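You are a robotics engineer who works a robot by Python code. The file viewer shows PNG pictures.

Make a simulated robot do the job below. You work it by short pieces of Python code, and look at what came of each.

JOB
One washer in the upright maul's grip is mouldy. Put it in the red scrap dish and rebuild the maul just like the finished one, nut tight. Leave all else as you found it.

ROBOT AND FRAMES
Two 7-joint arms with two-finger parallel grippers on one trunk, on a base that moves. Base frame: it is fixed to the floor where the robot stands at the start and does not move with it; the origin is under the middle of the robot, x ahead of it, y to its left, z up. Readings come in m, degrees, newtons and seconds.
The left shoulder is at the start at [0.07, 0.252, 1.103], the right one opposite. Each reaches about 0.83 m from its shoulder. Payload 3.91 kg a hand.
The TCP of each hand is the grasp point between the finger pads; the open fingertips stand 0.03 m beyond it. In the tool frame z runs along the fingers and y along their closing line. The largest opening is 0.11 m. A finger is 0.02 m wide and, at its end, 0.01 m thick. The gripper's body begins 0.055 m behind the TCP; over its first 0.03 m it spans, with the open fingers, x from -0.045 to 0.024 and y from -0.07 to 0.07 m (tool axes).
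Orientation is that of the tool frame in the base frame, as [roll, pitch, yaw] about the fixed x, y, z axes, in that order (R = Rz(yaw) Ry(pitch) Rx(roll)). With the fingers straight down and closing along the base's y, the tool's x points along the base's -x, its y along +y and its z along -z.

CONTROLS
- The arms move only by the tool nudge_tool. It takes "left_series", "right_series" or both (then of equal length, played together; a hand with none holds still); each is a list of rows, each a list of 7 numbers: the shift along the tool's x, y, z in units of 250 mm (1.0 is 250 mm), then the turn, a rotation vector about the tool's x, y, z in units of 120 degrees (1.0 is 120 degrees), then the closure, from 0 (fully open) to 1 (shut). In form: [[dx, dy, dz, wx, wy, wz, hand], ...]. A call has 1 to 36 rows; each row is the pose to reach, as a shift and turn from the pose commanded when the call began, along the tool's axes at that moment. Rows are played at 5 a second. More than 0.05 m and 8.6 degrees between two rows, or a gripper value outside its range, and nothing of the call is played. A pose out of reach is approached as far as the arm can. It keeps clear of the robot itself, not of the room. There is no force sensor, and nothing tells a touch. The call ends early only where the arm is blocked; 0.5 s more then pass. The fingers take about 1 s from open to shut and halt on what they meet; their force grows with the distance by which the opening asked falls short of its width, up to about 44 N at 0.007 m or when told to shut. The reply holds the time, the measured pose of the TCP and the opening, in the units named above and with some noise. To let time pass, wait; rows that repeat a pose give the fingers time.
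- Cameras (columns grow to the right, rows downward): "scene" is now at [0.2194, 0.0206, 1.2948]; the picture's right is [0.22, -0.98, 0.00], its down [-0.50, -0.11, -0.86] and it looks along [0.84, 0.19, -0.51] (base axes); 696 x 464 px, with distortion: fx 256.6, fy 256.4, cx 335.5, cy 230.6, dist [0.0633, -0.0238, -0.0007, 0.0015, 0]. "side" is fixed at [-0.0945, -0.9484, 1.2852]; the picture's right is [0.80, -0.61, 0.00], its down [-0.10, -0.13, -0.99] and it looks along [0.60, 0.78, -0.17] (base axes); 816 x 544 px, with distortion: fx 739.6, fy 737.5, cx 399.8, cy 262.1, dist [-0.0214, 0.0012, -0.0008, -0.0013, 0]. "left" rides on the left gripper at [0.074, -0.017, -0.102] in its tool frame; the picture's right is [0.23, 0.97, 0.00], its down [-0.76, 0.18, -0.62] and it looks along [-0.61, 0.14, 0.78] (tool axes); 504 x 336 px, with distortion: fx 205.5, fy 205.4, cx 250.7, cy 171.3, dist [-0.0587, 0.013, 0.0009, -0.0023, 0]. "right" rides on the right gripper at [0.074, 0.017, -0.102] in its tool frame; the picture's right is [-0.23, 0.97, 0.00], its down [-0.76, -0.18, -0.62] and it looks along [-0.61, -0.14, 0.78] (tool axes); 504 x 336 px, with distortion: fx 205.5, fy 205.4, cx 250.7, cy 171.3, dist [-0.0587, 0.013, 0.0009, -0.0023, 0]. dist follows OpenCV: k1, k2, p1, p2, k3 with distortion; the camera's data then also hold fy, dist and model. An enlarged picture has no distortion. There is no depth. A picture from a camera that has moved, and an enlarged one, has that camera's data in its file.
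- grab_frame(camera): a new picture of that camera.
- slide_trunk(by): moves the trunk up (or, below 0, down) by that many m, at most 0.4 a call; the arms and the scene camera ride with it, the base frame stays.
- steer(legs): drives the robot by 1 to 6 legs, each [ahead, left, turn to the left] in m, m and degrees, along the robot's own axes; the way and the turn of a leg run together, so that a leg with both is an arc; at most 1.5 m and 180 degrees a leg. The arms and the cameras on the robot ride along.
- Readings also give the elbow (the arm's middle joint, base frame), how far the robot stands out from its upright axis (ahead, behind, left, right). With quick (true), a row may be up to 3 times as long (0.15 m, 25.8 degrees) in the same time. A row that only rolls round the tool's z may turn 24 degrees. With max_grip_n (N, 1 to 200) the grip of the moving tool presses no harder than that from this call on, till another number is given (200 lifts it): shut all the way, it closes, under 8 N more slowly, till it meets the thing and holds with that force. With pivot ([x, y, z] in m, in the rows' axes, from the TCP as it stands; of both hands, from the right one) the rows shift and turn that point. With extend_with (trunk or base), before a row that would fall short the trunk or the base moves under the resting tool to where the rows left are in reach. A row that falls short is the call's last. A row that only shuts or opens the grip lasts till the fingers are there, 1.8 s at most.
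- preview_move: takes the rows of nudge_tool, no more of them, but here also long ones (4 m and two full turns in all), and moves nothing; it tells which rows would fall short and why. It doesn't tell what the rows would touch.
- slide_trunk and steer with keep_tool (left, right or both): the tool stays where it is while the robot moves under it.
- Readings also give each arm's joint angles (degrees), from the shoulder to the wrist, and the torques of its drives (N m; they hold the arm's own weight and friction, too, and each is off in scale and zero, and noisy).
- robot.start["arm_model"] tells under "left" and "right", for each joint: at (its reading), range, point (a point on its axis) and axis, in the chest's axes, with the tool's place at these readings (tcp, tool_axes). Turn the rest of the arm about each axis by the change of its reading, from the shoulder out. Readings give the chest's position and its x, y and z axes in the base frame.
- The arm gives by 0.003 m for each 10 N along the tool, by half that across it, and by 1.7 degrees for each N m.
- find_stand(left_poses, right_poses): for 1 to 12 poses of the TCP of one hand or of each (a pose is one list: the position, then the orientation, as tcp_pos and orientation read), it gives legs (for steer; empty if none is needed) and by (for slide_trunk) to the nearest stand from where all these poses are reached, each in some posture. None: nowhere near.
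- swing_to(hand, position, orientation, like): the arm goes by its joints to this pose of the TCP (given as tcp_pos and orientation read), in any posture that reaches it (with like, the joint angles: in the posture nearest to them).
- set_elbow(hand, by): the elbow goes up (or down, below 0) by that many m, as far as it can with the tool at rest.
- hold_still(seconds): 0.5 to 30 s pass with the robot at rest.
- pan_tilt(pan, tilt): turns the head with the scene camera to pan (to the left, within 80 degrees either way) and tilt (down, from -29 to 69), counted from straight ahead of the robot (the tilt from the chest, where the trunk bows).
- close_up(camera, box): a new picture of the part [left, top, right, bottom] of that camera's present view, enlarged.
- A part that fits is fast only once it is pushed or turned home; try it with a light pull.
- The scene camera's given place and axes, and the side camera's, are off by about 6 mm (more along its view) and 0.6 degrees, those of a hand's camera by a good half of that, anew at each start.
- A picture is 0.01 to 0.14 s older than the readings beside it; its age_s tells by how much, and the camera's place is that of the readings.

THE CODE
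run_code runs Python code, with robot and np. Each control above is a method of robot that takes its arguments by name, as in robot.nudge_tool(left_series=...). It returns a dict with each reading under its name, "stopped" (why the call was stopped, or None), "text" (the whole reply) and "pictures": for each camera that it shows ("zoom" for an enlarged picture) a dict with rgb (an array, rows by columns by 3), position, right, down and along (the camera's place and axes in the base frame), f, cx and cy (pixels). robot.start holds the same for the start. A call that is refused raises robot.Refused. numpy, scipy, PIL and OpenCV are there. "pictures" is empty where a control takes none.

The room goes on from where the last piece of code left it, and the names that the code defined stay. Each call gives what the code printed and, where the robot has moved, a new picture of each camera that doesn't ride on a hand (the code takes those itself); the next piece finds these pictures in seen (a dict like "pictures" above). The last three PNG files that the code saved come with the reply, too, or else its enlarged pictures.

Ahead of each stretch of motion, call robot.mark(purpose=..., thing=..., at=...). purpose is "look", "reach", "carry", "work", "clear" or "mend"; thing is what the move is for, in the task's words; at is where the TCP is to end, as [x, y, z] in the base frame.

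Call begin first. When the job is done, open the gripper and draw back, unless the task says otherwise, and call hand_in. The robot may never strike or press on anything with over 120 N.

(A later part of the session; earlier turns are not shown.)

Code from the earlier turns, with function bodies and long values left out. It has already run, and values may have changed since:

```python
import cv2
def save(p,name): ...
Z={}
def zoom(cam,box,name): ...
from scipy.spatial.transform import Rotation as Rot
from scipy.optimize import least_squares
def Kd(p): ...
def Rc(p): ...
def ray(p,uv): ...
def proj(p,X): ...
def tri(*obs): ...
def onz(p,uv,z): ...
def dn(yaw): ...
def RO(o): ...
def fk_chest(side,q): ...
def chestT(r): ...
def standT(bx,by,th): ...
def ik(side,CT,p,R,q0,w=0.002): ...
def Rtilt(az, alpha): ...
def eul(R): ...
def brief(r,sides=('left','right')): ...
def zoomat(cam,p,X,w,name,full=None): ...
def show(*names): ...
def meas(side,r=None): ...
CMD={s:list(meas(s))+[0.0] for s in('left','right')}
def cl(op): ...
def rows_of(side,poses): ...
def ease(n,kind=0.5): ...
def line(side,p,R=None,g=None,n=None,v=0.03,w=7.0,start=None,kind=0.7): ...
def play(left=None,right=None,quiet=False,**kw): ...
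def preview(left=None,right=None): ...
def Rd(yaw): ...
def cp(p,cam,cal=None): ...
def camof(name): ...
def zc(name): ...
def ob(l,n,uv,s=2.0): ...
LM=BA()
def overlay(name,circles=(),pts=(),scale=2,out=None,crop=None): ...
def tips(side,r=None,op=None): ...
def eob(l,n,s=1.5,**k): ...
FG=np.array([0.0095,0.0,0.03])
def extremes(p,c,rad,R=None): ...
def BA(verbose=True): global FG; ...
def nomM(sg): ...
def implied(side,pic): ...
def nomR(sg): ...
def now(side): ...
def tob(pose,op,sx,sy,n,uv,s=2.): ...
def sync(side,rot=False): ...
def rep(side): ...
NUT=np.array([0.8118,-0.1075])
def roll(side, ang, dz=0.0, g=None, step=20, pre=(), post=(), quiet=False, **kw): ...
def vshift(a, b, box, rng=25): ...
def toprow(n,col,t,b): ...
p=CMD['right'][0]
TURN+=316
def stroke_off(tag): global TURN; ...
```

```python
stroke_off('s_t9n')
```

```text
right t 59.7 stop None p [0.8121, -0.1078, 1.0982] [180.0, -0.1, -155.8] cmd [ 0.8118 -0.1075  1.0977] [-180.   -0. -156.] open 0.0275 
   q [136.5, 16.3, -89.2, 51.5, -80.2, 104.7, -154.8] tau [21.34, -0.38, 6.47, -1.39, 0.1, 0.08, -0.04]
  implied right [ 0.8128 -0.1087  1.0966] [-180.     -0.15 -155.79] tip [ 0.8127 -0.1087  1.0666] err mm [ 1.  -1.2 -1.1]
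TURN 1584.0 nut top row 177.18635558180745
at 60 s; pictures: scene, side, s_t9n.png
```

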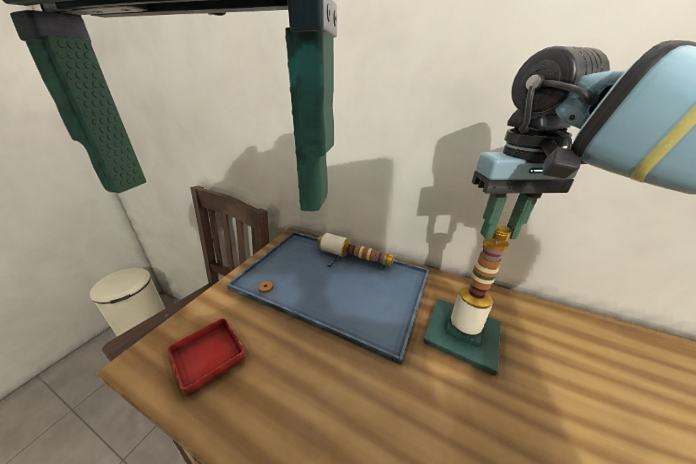

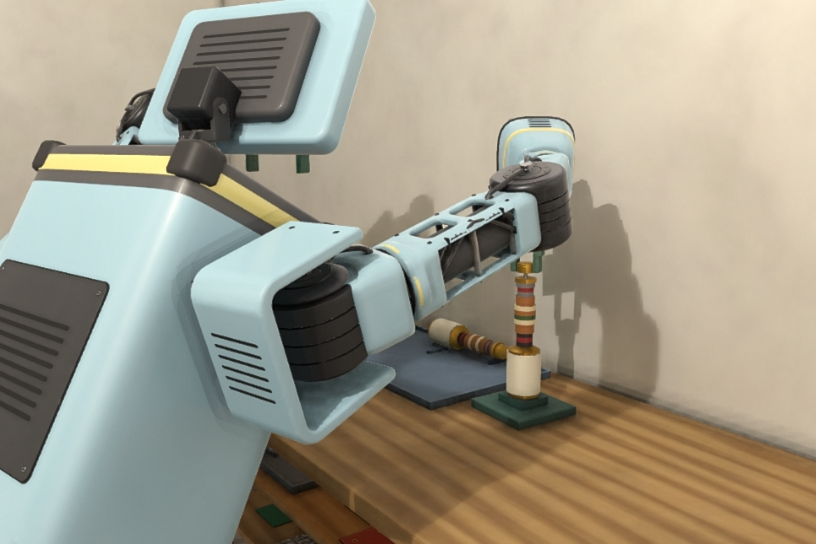

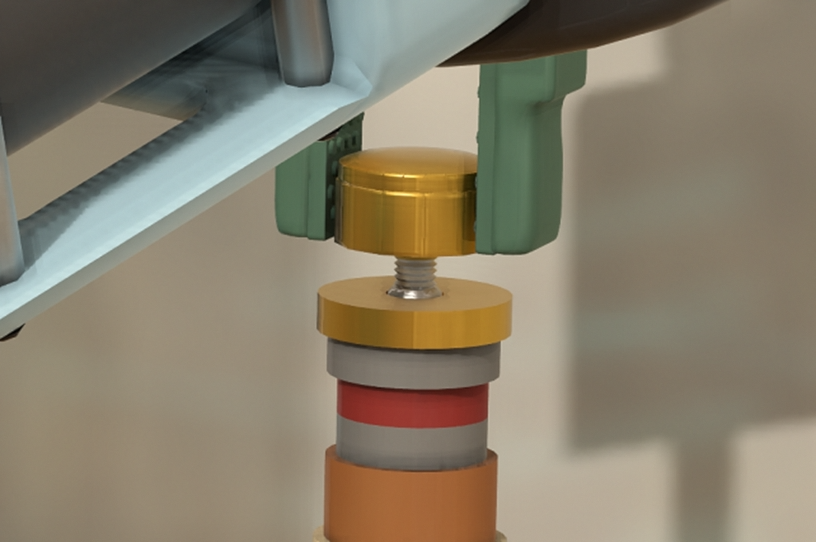

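```python
def zat(name,uv,xy):
    o,v=ray(zc(name),uv);t=np.dot(np.array(xy)-o[:2],v[:2])/np.dot(v[:2],v[:2]);return o+t*v
print(zat('s_A',(373,526),LM['NR'][:2]),zat('s_A',(373,498),LM['NR'][:2]),zat('s_A',(546,481),LM['FR'][:2]),zat('s_A',(231,456),LM['NL'][:2]))
print(zat('c1_all',(387,446),LM['NR'][:2]))
print(tri((zc('s_A'),(110,464)),(zc('c1_all'),(111,420))),tri((zc('s_A'),(108,443)),(zc('c1_all'),(110,404))))
for y in (348,387,427,469): print(zat('s_t9n',(414,y),NUT-0.017*np.array([0.73,0.68])))
print('nut bottom near',zat('s_t9n',(414,256),NUT-0.015*np.array([0.73,0.68])))
p,R=now('right');print(p)
overlay('s_t9n',pts=tips('right'),scale=1)
def bez(side,ctrl,R=None,g=None,n=20,start=None,kind=0.8,rs=None,gs=None,rv=None):
    p0,R0,g0=start or CMD[side];R=R0 if R is None else R;g=g0 if g is None else g
    Cp=np.array([p0]+[np.array(c,float) for c in ctrl]);k=len(Cp)-1
    from math import comb
    u=np.linspace(0,1,400);Bm=np.array([comb(k,i)*u**i*(1-u)**(k-i) for i in range(k+1)]).T@Cp
    L=np.r_[0,np.cumsum(np.linalg.norm(np.diff(Bm,axis=0),axis=1))]
    rv=Rot.from_matrix(R0.T@R).as_rotvec() if rv is None else rv;out=[]
    sr=ease(n,0.3);ss=ease(n,kind)
    for i in range(n):
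        s=ss[i];p=np.array([np.interp(s*L[-1],L,Bm[:,j]) for j in range(3)])
        a=sr[i] if rs is None else float(np.clip((sr[i]-rs[0])/(rs[1]-rs[0]),0,1))
        b=s if gs is None else float(np.clip((s-gs[0])/(gs[1]-gs[0]),0,1))
        out.append((p,R0@Rot.from_rotvec(rv*a).as_matrix(),g0+(g-g0)*b))
    return out
def steps(side,P):
    Q=[tuple(CMD[side])]+list(P)
    return round(max(np.linalg.norm(a[0]-b[0]) for a,b in zip(Q,Q[1:])),4),round(max(np.degrees(Rot.from_matrix(a[1].T@b[1]).magnitude()) for a,b in zip(Q,Q[1:])),2)
NP=np.array([0.70,-0.26])
P1=line('right',CMD['right'][0]+[0,0,0.014],n=3,kind=0.3)
P2=bez('right',[[0.8118,-0.1075,1.135],[0.77,-0.17,1.15],[0.70,-0.26,1.10],[0.70,-0.26,0.98],[0.70,-0.26,0.858]],Rd(50),n=22,start=P1[-1])
print(steps('right',P1+P2));print(np.array([a[0] for a in P2]));preview(right=P1+P2)
```

```text
[ 0.7415 -0.1646  0.8224] [ 0.7413 -0.1644  0.8383] [ 0.8681 -0.1782  0.8216] [ 0.7561 -0.0369  0.821 ]
[ 0.7409 -0.1643  0.8272]
(array([ 0.6896, -0.0055,  0.8223]), [0.0001, 0.0001]) (array([ 0.6912, -0.0026,  0.8343]), [0.0005, 0.0005])
[ 0.7995 -0.1191  1.05  ]
[ 0.7996 -0.1192  1.0427]
[ 0.7997 -0.1194  1.0352]
[ 0.7998 -0.1195  1.0273]
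nut bottom near [ 0.8007 -0.1175  1.0668]
[ 0.8128 -0.1087  1.0966]
(np.float64(0.0257), np.float64(8.19))
[[ 0.811  -0.1087  1.1166]
 [ 0.8076 -0.1136  1.1221]
 [ 0.8016 -0.1222  1.1262]
 [ 0.7935 -0.1337  1.1279]
 [ 0.7838 -0.1474  1.1269]
 [ 0.7728 -0.1626  1.1227]
 [ 0.7611 -0.1786  1.1149]
 [ 0.7493 -0.1946  1.1034]
 [ 0.738  -0.2097  1.088 ]
 [ 0.728  -0.2232  1.0692]
 [ 0.7195 -0.2344  1.0477]
 [ 0.7129 -0.2432  1.0245]
 [ 0.708  -0.2496  1.0006]
 [ 0.7046 -0.254   0.9769]
 [ 0.7025 -0.2568  0.9541]
 [ 0.7012 -0.2585  0.9329]
 [ 0.7005 -0.2594  0.9137]
 [ 0.7002 -0.2598  0.8969]
 [ 0.7    -0.2599  0.8827]
 [ 0.7    -0.26    0.8714]
 [ 0.7    -0.26    0.8631]
 [ 0.7    -0.26    0.858 ]]
every row is in reach
at 60 s; pictures: scene, side, s_t9n_o.png
```

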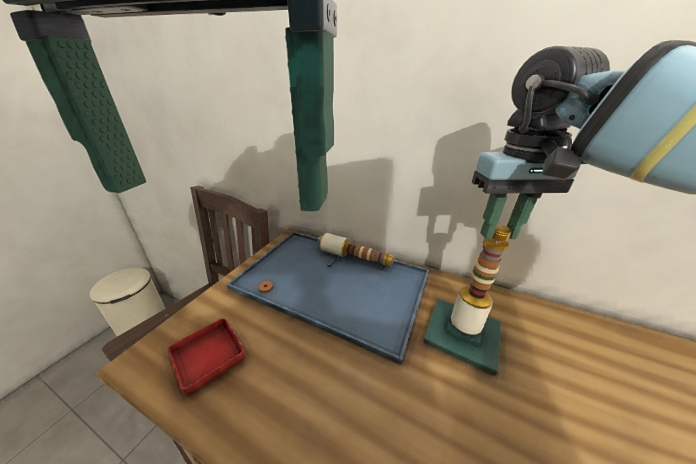

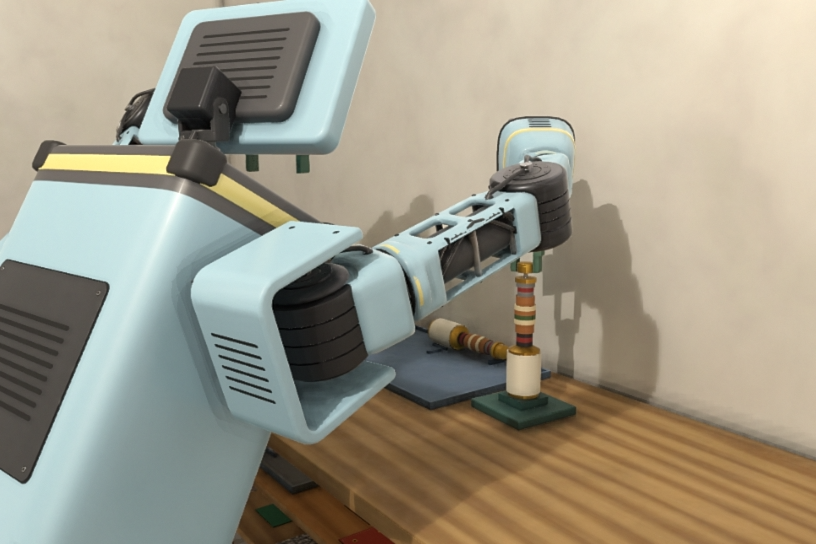

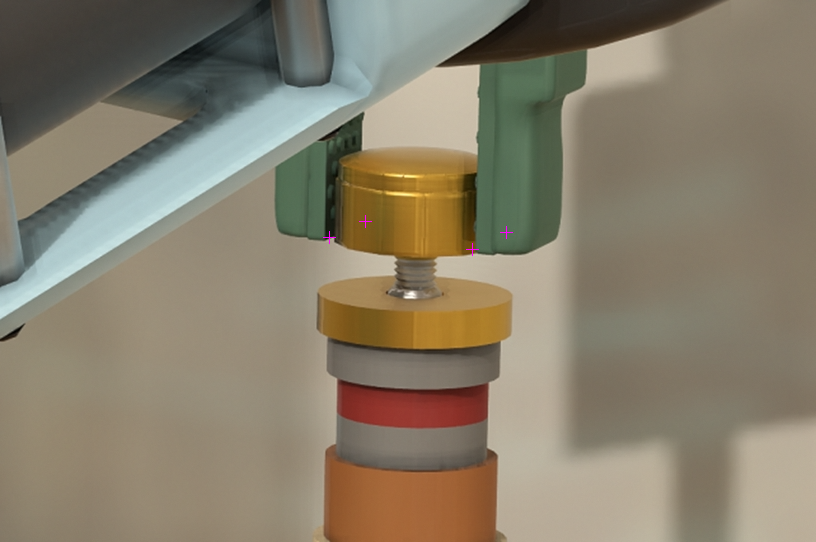

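```python
robot.mark(purpose='carry',thing='nut',at=[0.70,-0.26,0.853])
P1=line('right',CMD['right'][0]+[0,0,0.014],n=3,kind=0.3)
P2=bez('right',[[0.8118,-0.1075,1.135],[0.77,-0.17,1.15],[0.70,-0.26,1.10],[0.70,-0.26,0.98],[0.70,-0.26,0.854]],Rd(50),n=22,start=P1[-1],kind=0.9)
r=play(right=P1+P2);pn=rep('right')
D=robot.grab_frame(camera='side')['pictures']['side'];S=robot.grab_frame(camera='scene')['pictures']['scene']
zoomat('side',cp(D,'side'),[0.70,-0.26,0.835],90,'s_nt')
zoomat('scene',cp(S,'scene'),[0.8118,-0.1075,1.04],80,'c_rod')
zoom('side',[480,245,570,305],'s_rod')
```

```text
right t 65.0 stop None p [ 0.7005 -0.2607  0.8534] [-179.8, -0.1, 50.2] err mm [ 0.5 -0.7 -0.6] deg [0.21 0.09 0.2 ] open 0.0275 
   q [126.3, 53.9, -109.7, 106.6, -90.1, 75.1, 14.7] tau [15.95, -0.56, 8.81, -0.43, 0.16, 0.08, 0.02] elbow [0.5476, -0.5153, 1.1199] chest [0.2046, -0.0774, 1.1158]
  implied right [ 0.7008 -0.2606  0.8531] [-179.8    -0.15   50.02] tip [ 0.7007 -0.2605  0.8231] err mm [ 0.8 -0.6 -0.9]
at 65 s; pictures: scene, side, s_nt.png, c_rod.png, s_rod.png
```

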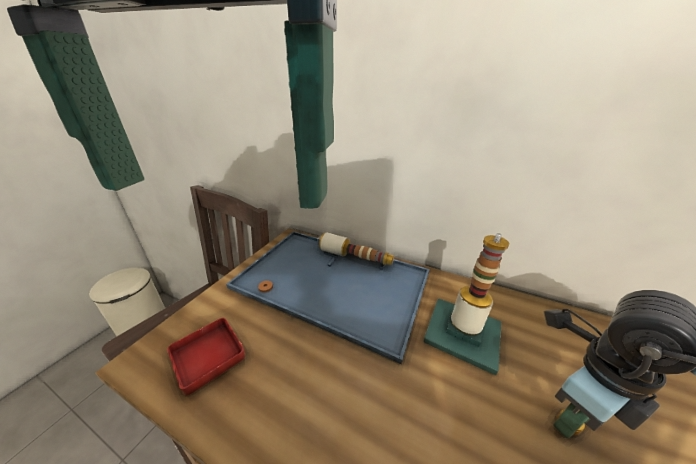

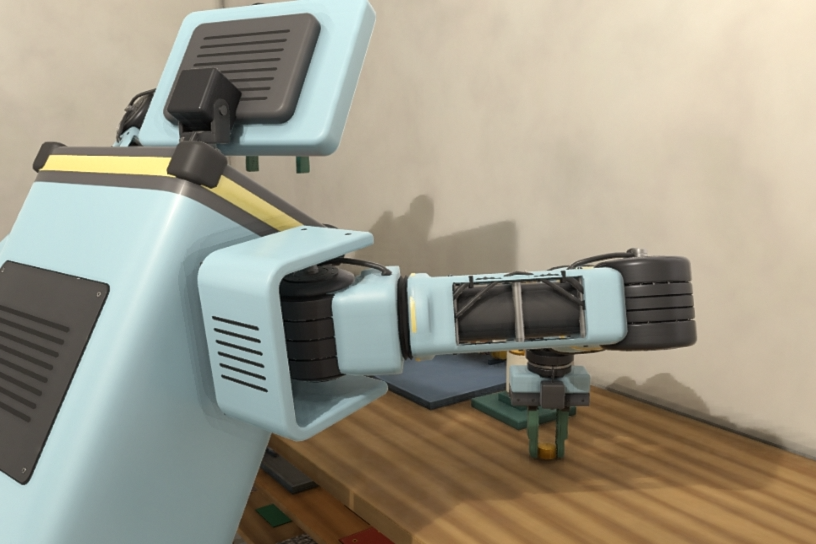

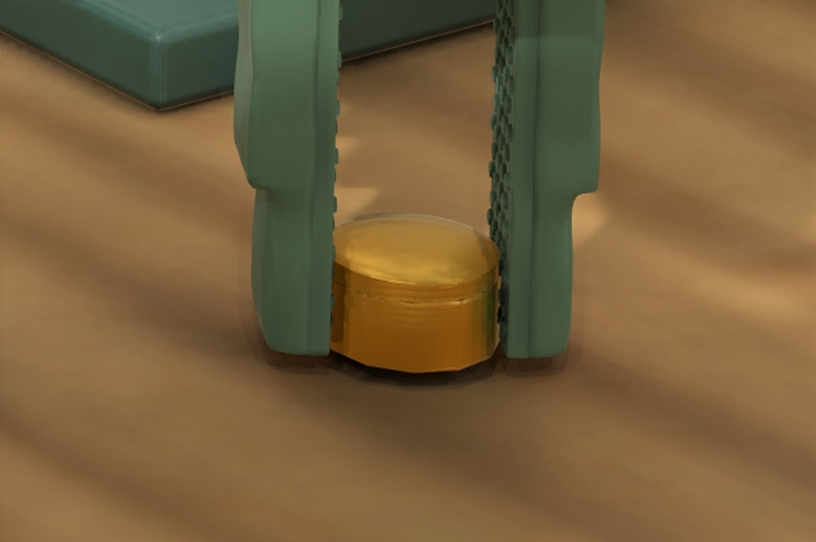

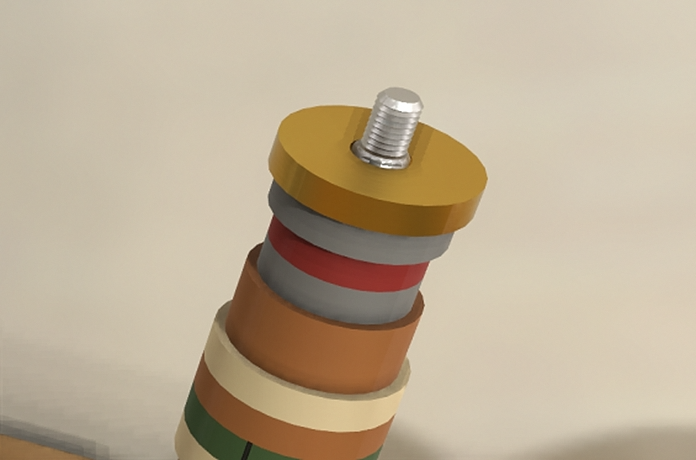

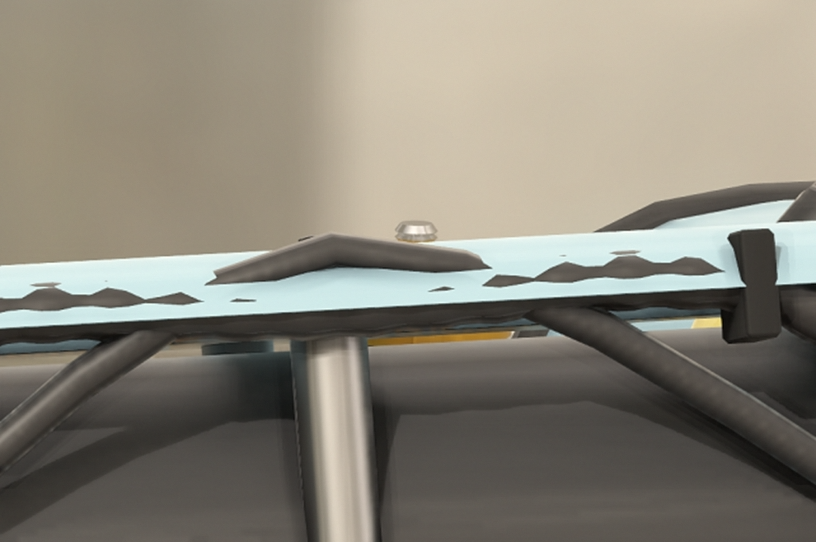

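```python
print('stud top',tri((zc('s_rod'),(416.5,223.5)),(zc('c_rod'),(401,95))))
u=np.array([0.733,0.680])
for nm,y,rad in [('flange top',335,.018),('flange bot',378,.018),('grey32 bot',431,.016),('red bot',483,.014),('grey28 bot',537,.014),('cream top',652,.018),('cream bot',708,.018),('orange bot',763,.018),('green bot',818,.018),('cream bot',873,.018)]:
    print(nm,zat('s3_f',(391,100+y/2),NUT-rad*u)[2].round(4))
overlay('c_rod',[(np.r_[NUT,z],rad) for z,rad in[(1.0565,0.018),(1.0565,0.0052),(1.0695,0.003),(1.010,0.018)]],scale=2)
Rn=robot.grab_frame(camera='right')['pictures']['right'];zoomat('right',cp(Rn,'right'),[0.7007,-0.2605,0.83],126,'r_nt')
```

```text
stud top (array([ 0.8118, -0.1076,  1.0703]), [0.0, 0.0])
flange top 1.0562
flange bot 1.0501
grey32 bot 1.0421
red bot 1.0343
grey28 bot 1.0266
cream top 1.0109
cream bot 1.0029
orange bot 0.995
green bot 0.987
cream bot 0.9791
at 65 s; pictures: c_rod_o.png, r_nt.png
```

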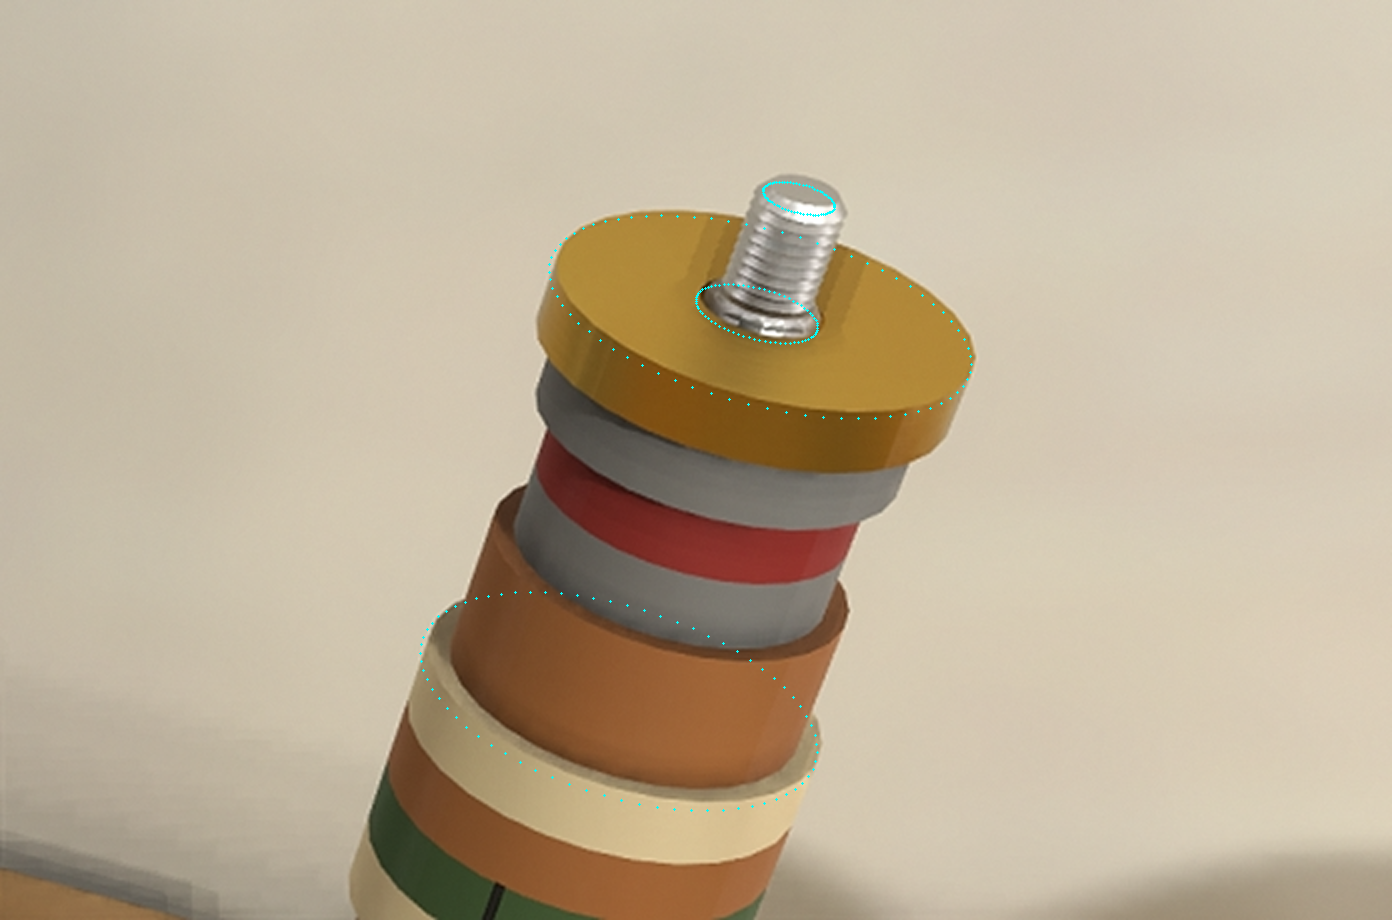

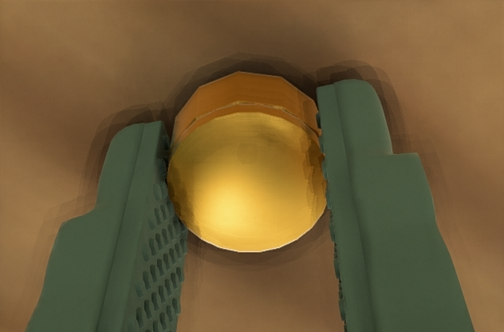

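```python
p=CMD['right'][0].copy();p[2]-=0.0018
play(right=[(p,CMD['right'][1],1.0)],quiet=True);pn=rep('right')
robot.mark(purpose='clear',thing='nut',at=[0.70,-0.26,0.89])
play(right=[(p,CMD['right'][1],0.52)],quiet=True)
NUTREST=p.copy()
Rn=robot.grab_frame(camera='right')['pictures']['right'];zoomat('right',cp(Rn,'right'),[0.7007,-0.2605,0.83],126,'r_nt2')
robot.mark(purpose='reach',thing='washers above the mouldy one',at=[0.8118,-0.1075,1.028])
P1=line('right',p+[0,0,0.012],n=1)
P2=bez('right',[[0.70,-0.26,1.0],[0.70,-0.26,1.15],[0.79,-0.135,1.17],[0.8118,-0.1075,1.155],[0.8118,-0.1075,1.115]],Rd(-116),n=24,start=P1[-1],kind=0.45,g=0.49)
P3=line('right',[0.8118,-0.1075,1.0285],n=8,start=P2[-1],kind=0.6)
P=P1+P2+P3;print(steps('right',P));print(np.array([a[0] for a in P[14:]]))
preview(right=P)
```

```text
implied right [ 0.7008 -0.2607  0.8521] [-179.88   -0.16   50.18] tip [ 0.7008 -0.2606  0.8221] err mm [ 0.8 -0.7 -0.1]
(np.float64(0.0216), np.float64(8.09))
[[ 0.7341 -0.2129  1.1008]
 [ 0.7429 -0.2008  1.1154]
 [ 0.7526 -0.1876  1.1276]
 [ 0.7627 -0.1737  1.1369]
 [ 0.773  -0.1596  1.1433]
 [ 0.7832 -0.1458  1.1467]
 [ 0.7928 -0.1328  1.1468]
 [ 0.8013 -0.1213  1.1433]
 [ 0.8078 -0.1127  1.1356]
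 [ 0.8111 -0.1084  1.1252]
 [ 0.8118 -0.1075  1.115 ]
 [ 0.8118 -0.1075  1.1087]
 [ 0.8118 -0.1075  1.0987]
 [ 0.8118 -0.1075  1.086 ]
 [ 0.8118 -0.1075  1.0717]
 [ 0.8118 -0.1075  1.0575]
 [ 0.8118 -0.1075  1.0448]
 [ 0.8118 -0.1075  1.0348]
 [ 0.8118 -0.1075  1.0285]]
every row is in reach
at 66 s; pictures: scene, side, r_nt2.png
```

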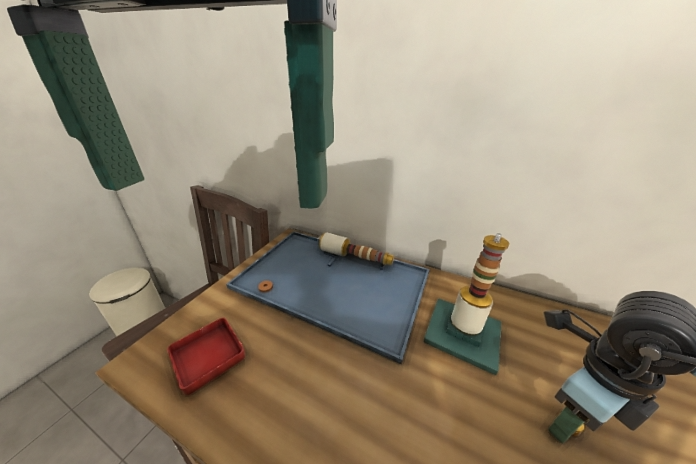

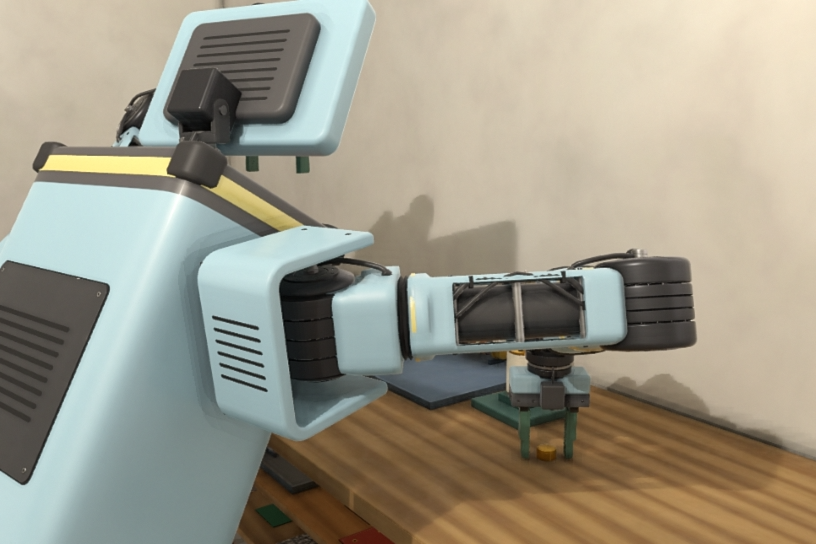

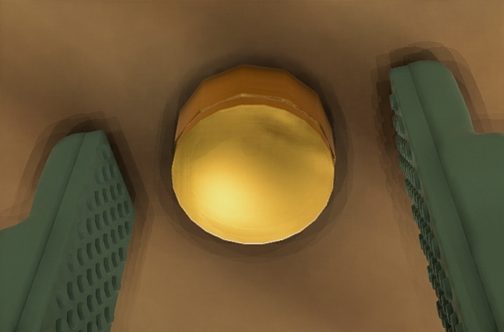

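```python
r=play(right=P);pg=rep('right')
Rn=robot.grab_frame(camera='right')['pictures']['right'];save(Rn,'r.png')
zoomat('right',cp(Rn,'right'),[0.8118,-0.1075,1.025],168,'r_g0')
zoom('side',[460,245,596,336],'s_g0')
zoom('scene',[435,210,551,287],'c_g0')
show('r_g0','s_g0','c_g0')
```

```text
right t 73.3 stop None p [ 0.8122 -0.1066  1.0269] [179.9, -0.1, -116.0] err mm [ 0.4  0.9 -1.6] deg [-0.05  0.13 -0.  ] open 0.0556 
   q [141.6, 17.7, -113.3, 59.2, -63.5, 87.8, 165.5] tau [20.35, -0.02, 6.31, -3.28, 0.01, -0.04, 0.01] elbow [0.5933, -0.3247, 1.2121] chest [0.2047, -0.0773, 1.1153]
  implied right [ 0.8131 -0.1081  1.0284] [ 179.75   -0.06 -116.  ] tip [ 0.813  -0.1081  0.9984] err mm [ 1.3 -0.6 -0.1]
at 73 s; pictures: scene, side, r_g0.png, s_g0.png, c_g0.png
```

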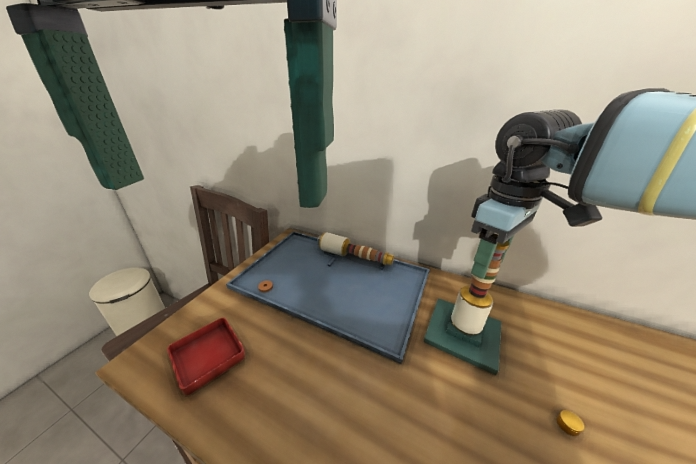

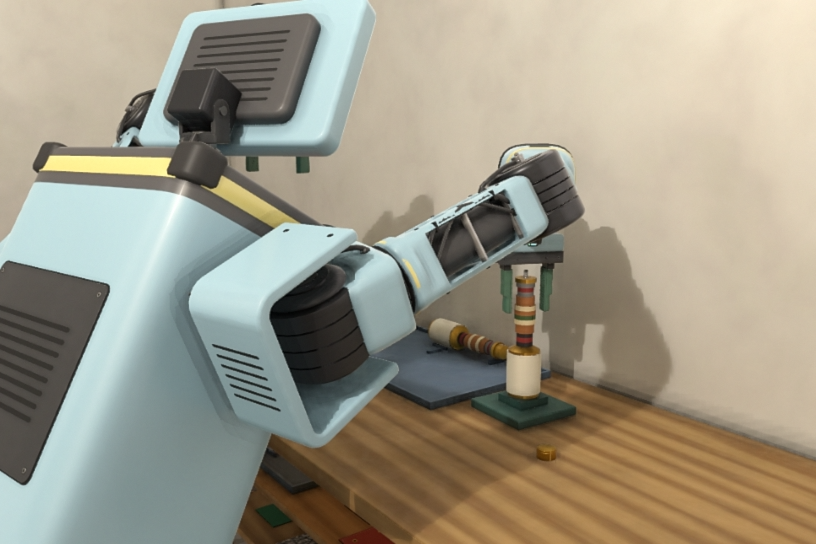

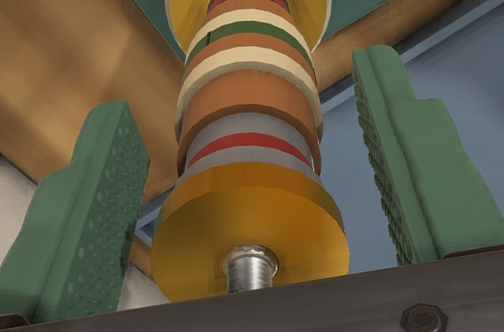

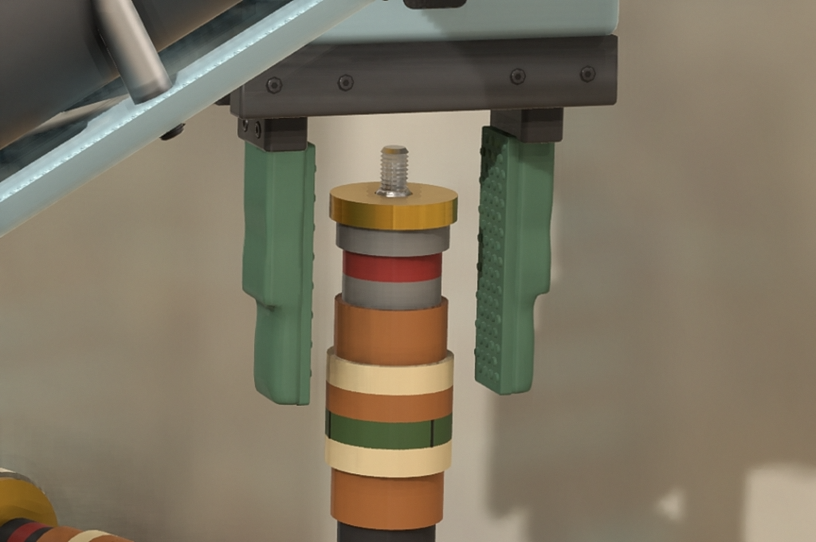

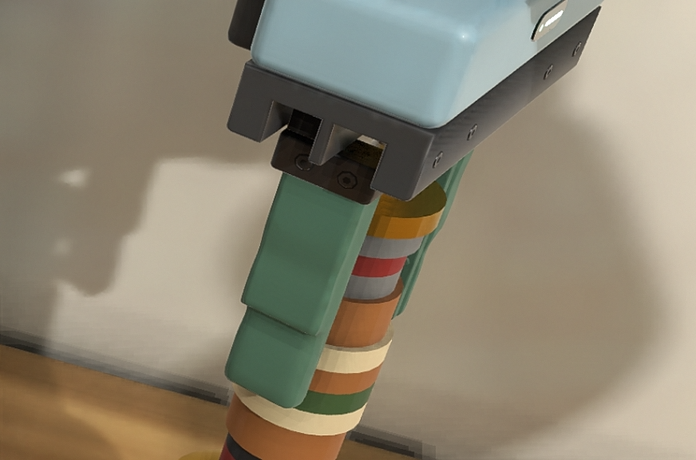

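```python
def edgepts(name,ctr,rad,angs,R=None,half=6,pic=None):
    p=pic or zc(name);im=cv2.GaussianBlur(np.asarray(Z[name]['rgb']).astype(np.float32),(0,0),0.8);R=np.eye(3) if R is None else R;out=[]
    for a in np.radians(angs):
        d=R[:,0]*np.cos(a)+R[:,1]*np.sin(a);t=-R[:,0]*np.sin(a)+R[:,1]*np.cos(a)
        u=proj(p,ctr+rad*d);tt=proj(p,ctr+rad*d+1e-4*t)-u;nn=np.array([-tt[1],tt[0]]);nn/=np.linalg.norm(nn)
        s=np.arange(-half,half+.01,0.25);xy=(u+np.outer(s,nn)).astype(np.float32)
        if xy.min()<1 or xy[:,0].max()>im.shape[1]-2 or xy[:,1].max()>im.shape[0]-2: continue
        v=cv2.remap(im,xy[None,:,0].copy(),xy[None,:,1].copy(),cv2.INTER_CUBIC)[0]
        g=cv2.GaussianBlur(np.linalg.norm(np.gradient(v,axis=0),axis=1)[None],(0,0),2)[0];i=g.argmax()
        if 0<i<len(s)-1: out.append(xy[i])
    return np.array(out)
def fitcirc(name,uvs,z,rad=None,c0=None,pic=None):
    p=pic or zc(name);X=np.array([onz(p,tuple(map(float,u)),z) for u in uvs])[:,:2]
    f=(lambda c:(np.linalg.norm(X-c[:2],axis=1)-(rad or c[2]))*1e3)
    s=least_squares(f,np.r_[X.mean(0) if c0 is None else c0,rad or 0.015],loss='soft_l1',f_scale=0.15,x_scale=1e-3);return s.x,np.median(np.abs(s.fun)).round(3)
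pI,RI=implied('right',Z['r_g0'])
def axisat(p,R,z): return p+R[:,2]*(z-p[2])/R[2,2]
overlay('r_g0',[(axisat(pI,RI,z),rad) for z,rad in[(1.0562,0.018),(1.0562,0.0052),(1.0109,0.018),(0.995,0.018)]],[pI+RI@np.array([a*FG[0],b*(0.0278+FG[1]),0.03]) for a in(1,-1) for b in(1,-1)])
overlay('s_g0',[(axisat(pI,RI,z),rad) for z,rad in[(1.0562,0.018),(1.0109,0.018),(0.995,0.018)]],[pI+RI@np.array([a*FG[0],b*(0.0278+FG[1]),0.03]) for a in(1,-1) for b in(1,-1)],crop=(220,100,600,480))
```

```text
at 73 s; pictures: r_g0_o.png, s_g0_o.png
```

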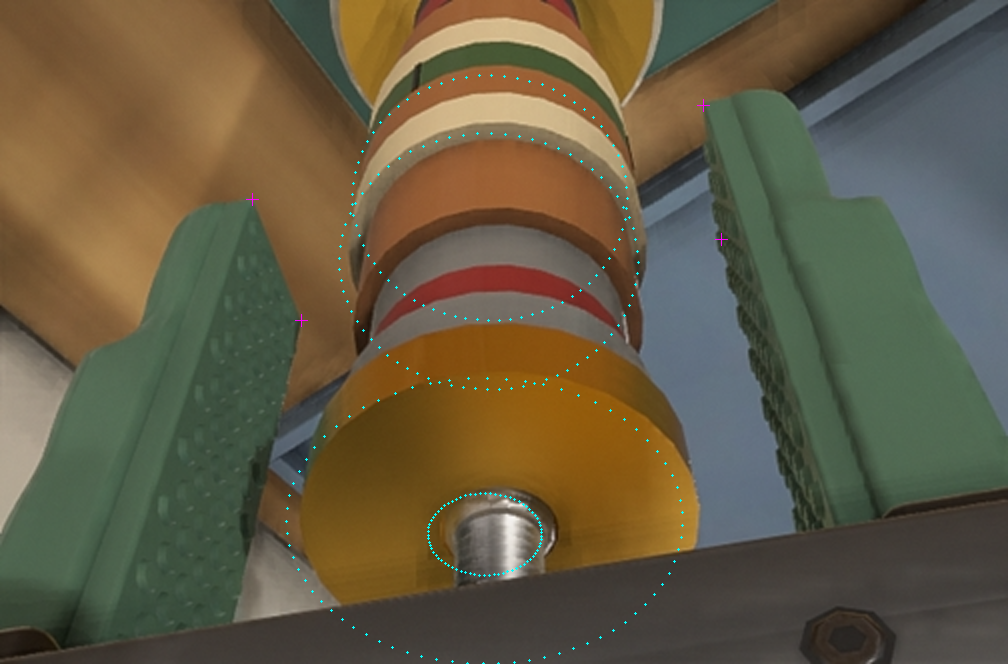

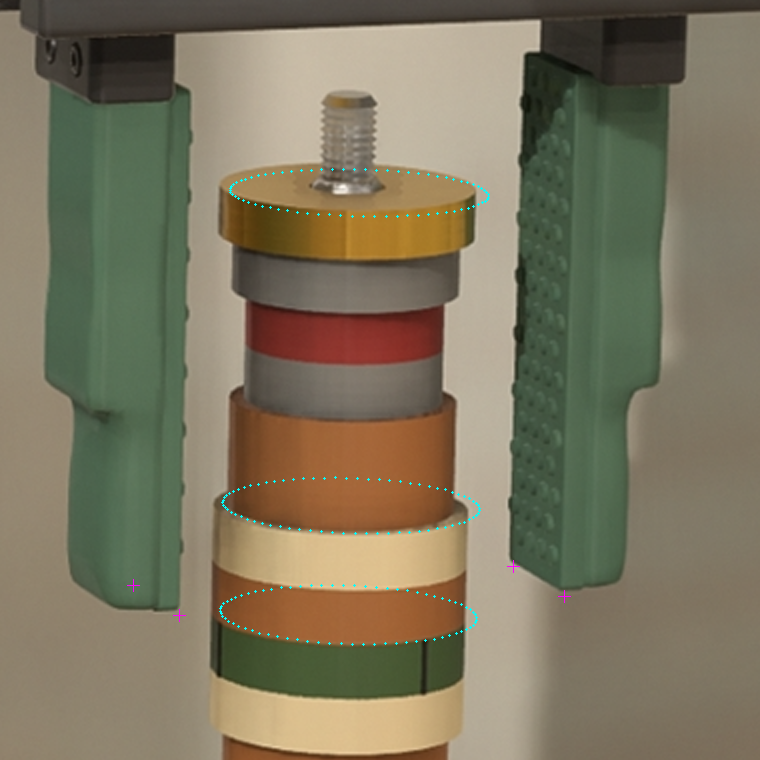

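```python
robot.mark(purpose='reach',thing='washers above the mouldy one',at=[0.8107,-0.107,1.0267])
p=CMD['right'][0]+np.array([-0.0011,0.0005,-0.0018]);Rg=CMD['right'][1]
r=play(right=[(p,Rg,0.54),(p,Rg,0.60),(p,Rg,1.0)],max_grip_n=30);pg=rep('right')
GRIPCMD=p.copy()
Rn=robot.grab_frame(camera='right')['pictures']['right']
zoomat('right',cp(Rn,'right'),[0.8118,-0.1075,1.025],168,'r_g1')
zoom('side',[460,245,596,336],'s_g1')
zoom('scene',[435,210,551,287],'c_g1')
show('r_g1','s_g1','c_g1')
```

```text
right t 75.1 stop None p [ 0.8106 -0.1082  1.0266] [179.9, 0.0, -116.1] err mm [-0.1 -1.2 -0.1] deg [ 0.04  0.09 -0.1 ] open 0.0331 
   q [141.6, 17.9, -113.3, 60.0, -63.7, 87.4, 166.1] tau [19.13, 0.27, 5.72, -2.73, 0.18, 0.06, -0.03] elbow [0.5914, -0.3265, 1.2167] chest [0.2044, -0.0773, 1.1153]
  implied right [ 0.811  -0.1075  1.0285] [ 179.92    0.13 -116.21] tip [ 0.811  -0.1075  0.9985] err mm [ 0.3 -0.5  1.8]
at 75 s; pictures: scene, side, r_g1.png, s_g1.png, c_g1.png
```

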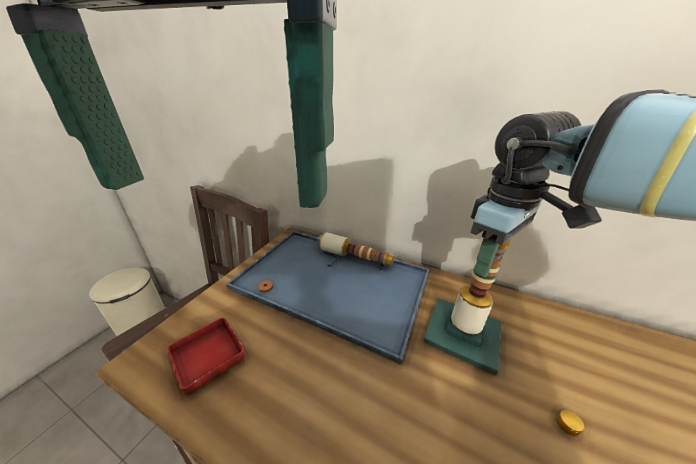

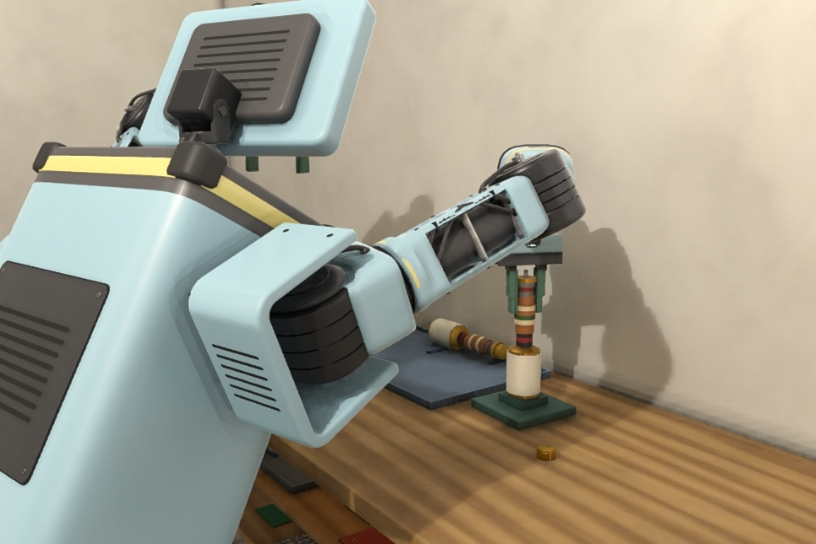

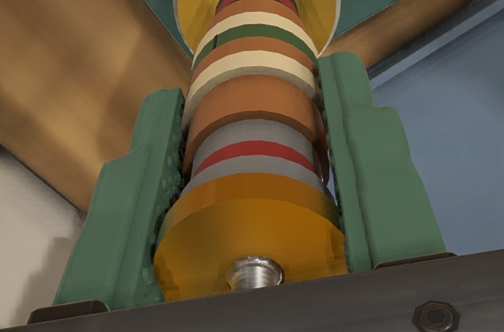

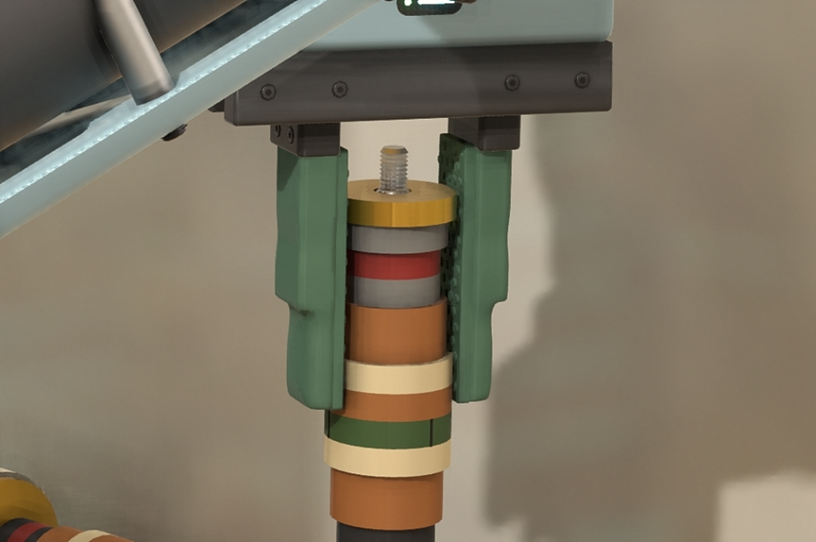

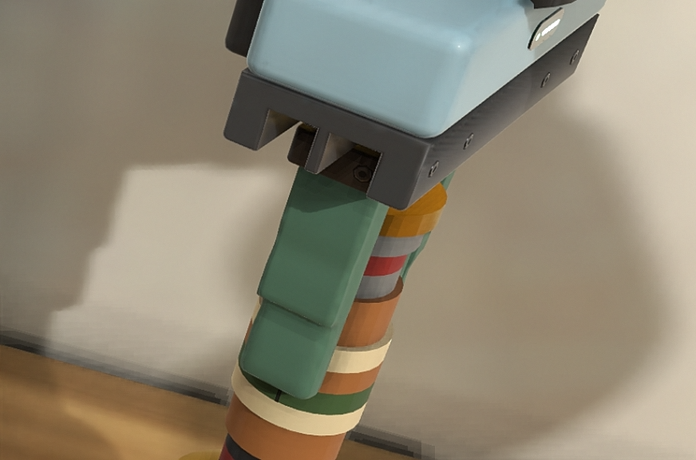

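```python
robot.mark(purpose='carry',thing='washers above the mouldy one',at=[0.8107,-0.107,1.12])
r=play(right=line('right',GRIPCMD+[0,0,0.012],n=4,kind=0.4));rep('right')
Rn=robot.grab_frame(camera='right')['pictures']['right']
zoom('right',[int(Z['r_g1']['rgb'].shape[1]*0+168),100,336,212],'r_g2')
zoom('side',[460,245,596,336],'s_g2')
zoom('side',[455,255,615,435],'s_g2a')
print('head',vshift('s_ref','s_g2a',(360,280,390,440),20))
show('r_g2','s_g2')
```

```text
right t 76.2 stop None p [ 0.8104 -0.1062  1.0365] [179.9, -0.1, -116.1] err mm [-0.3  0.8 -2.2] deg [-0.05  0.13 -0.1 ] open 0.0331 
   q [142.4, 17.4, -112.9, 58.9, -63.3, 88.7, 165.7] tau [21.32, 0.18, 6.77, -3.56, 0.23, 0.09, -0.06] elbow [0.59, -0.3202, 1.2203] chest [0.2047, -0.0773, 1.1153]
  implied right [ 0.8121 -0.1072  1.0365] [ 179.79    0.04 -116.08] tip [ 0.812  -0.1071  1.0065] err mm [ 1.4 -0.2 -2.2]
head 0.4
at 76 s; pictures: scene, side, s_g2a.png, r_g2.png, s_g2.png
```

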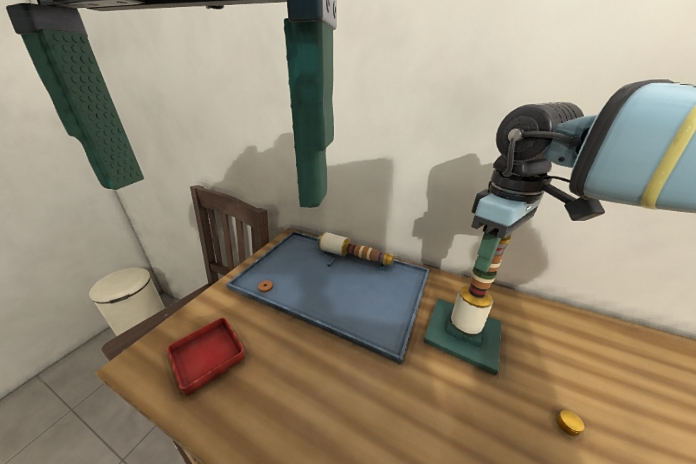

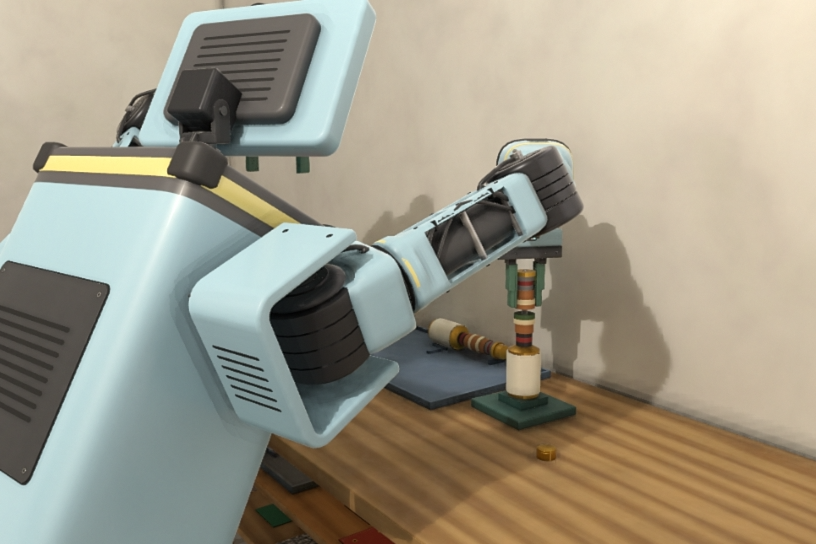

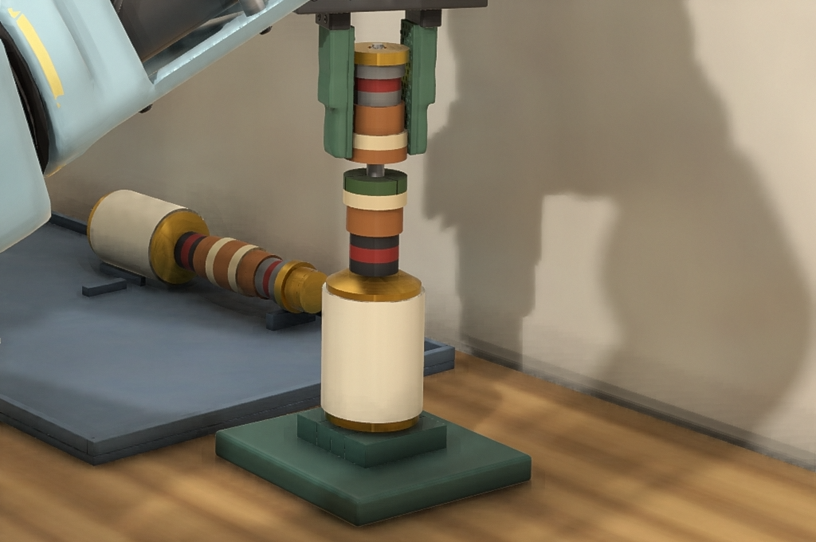

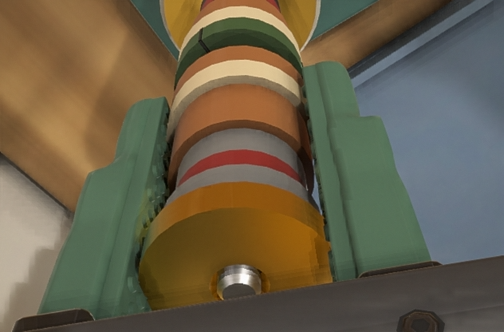

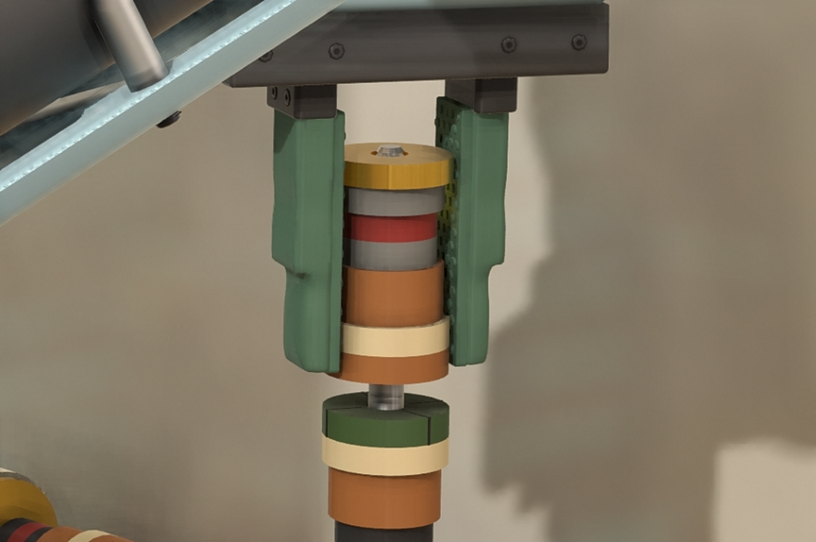

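```python
p=CMD['right'][0].copy()
top=np.array([0.8113,-0.1076,1.116])
P1=line('right',top,n=12,kind=0.5)
for i in range(len(P1)): P1[i][0][:2]=p[:2]+(top[:2]-p[:2])*min(1,(i+1)/2)
HOLD=np.array([0.785,-0.305,1.13])
P2=bez('right',[[0.8113,-0.1076,1.132],[0.806,-0.14,1.132],HOLD],n=14,start=P1[-1],kind=0.85)
print(steps('right',P1+P2));preview(right=P1+P2)
r=play(right=P1+P2);rep('right')
zoom('right',[168,100,336,212],'r_h')
D=robot.grab_frame(camera='side')['pictures']['side']
zoomat('side',cp(D,'side'),HOLD,120,'s_h')
zoom('side',[460,245,596,336],'s_bare')
zoom('scene',[435,222,551,299],'c_bare')
show('r_h','s_h','s_bare')
```

```text
(np.float64(0.0216), np.float64(0.0))
every row is in reach
right t 81.9 stop None p [ 0.7856 -0.3053  1.1299] [179.9, 0.0, -116.1] err mm [ 0.6 -0.3 -0.1] deg [ 0.04  0.09 -0.1 ] open 0.0331 
   q [155.7, 43.1, -113.3, 72.6, -66.0, 100.4, 155.3] tau [17.04, -5.17, 7.37, -3.06, 0.07, 0.13, -0.06] elbow [0.5354, -0.4726, 1.2531] chest [0.2044, -0.0771, 1.1163]
  implied right [ 0.7854 -0.3052  1.129 ] [ 179.86   -0.02 -116.18] tip [ 0.7854 -0.3052  1.099 ] err mm [ 0.4 -0.2 -1. ]
at 82 s; pictures: scene, side, r_h.png, s_h.png, s_bare.png
```

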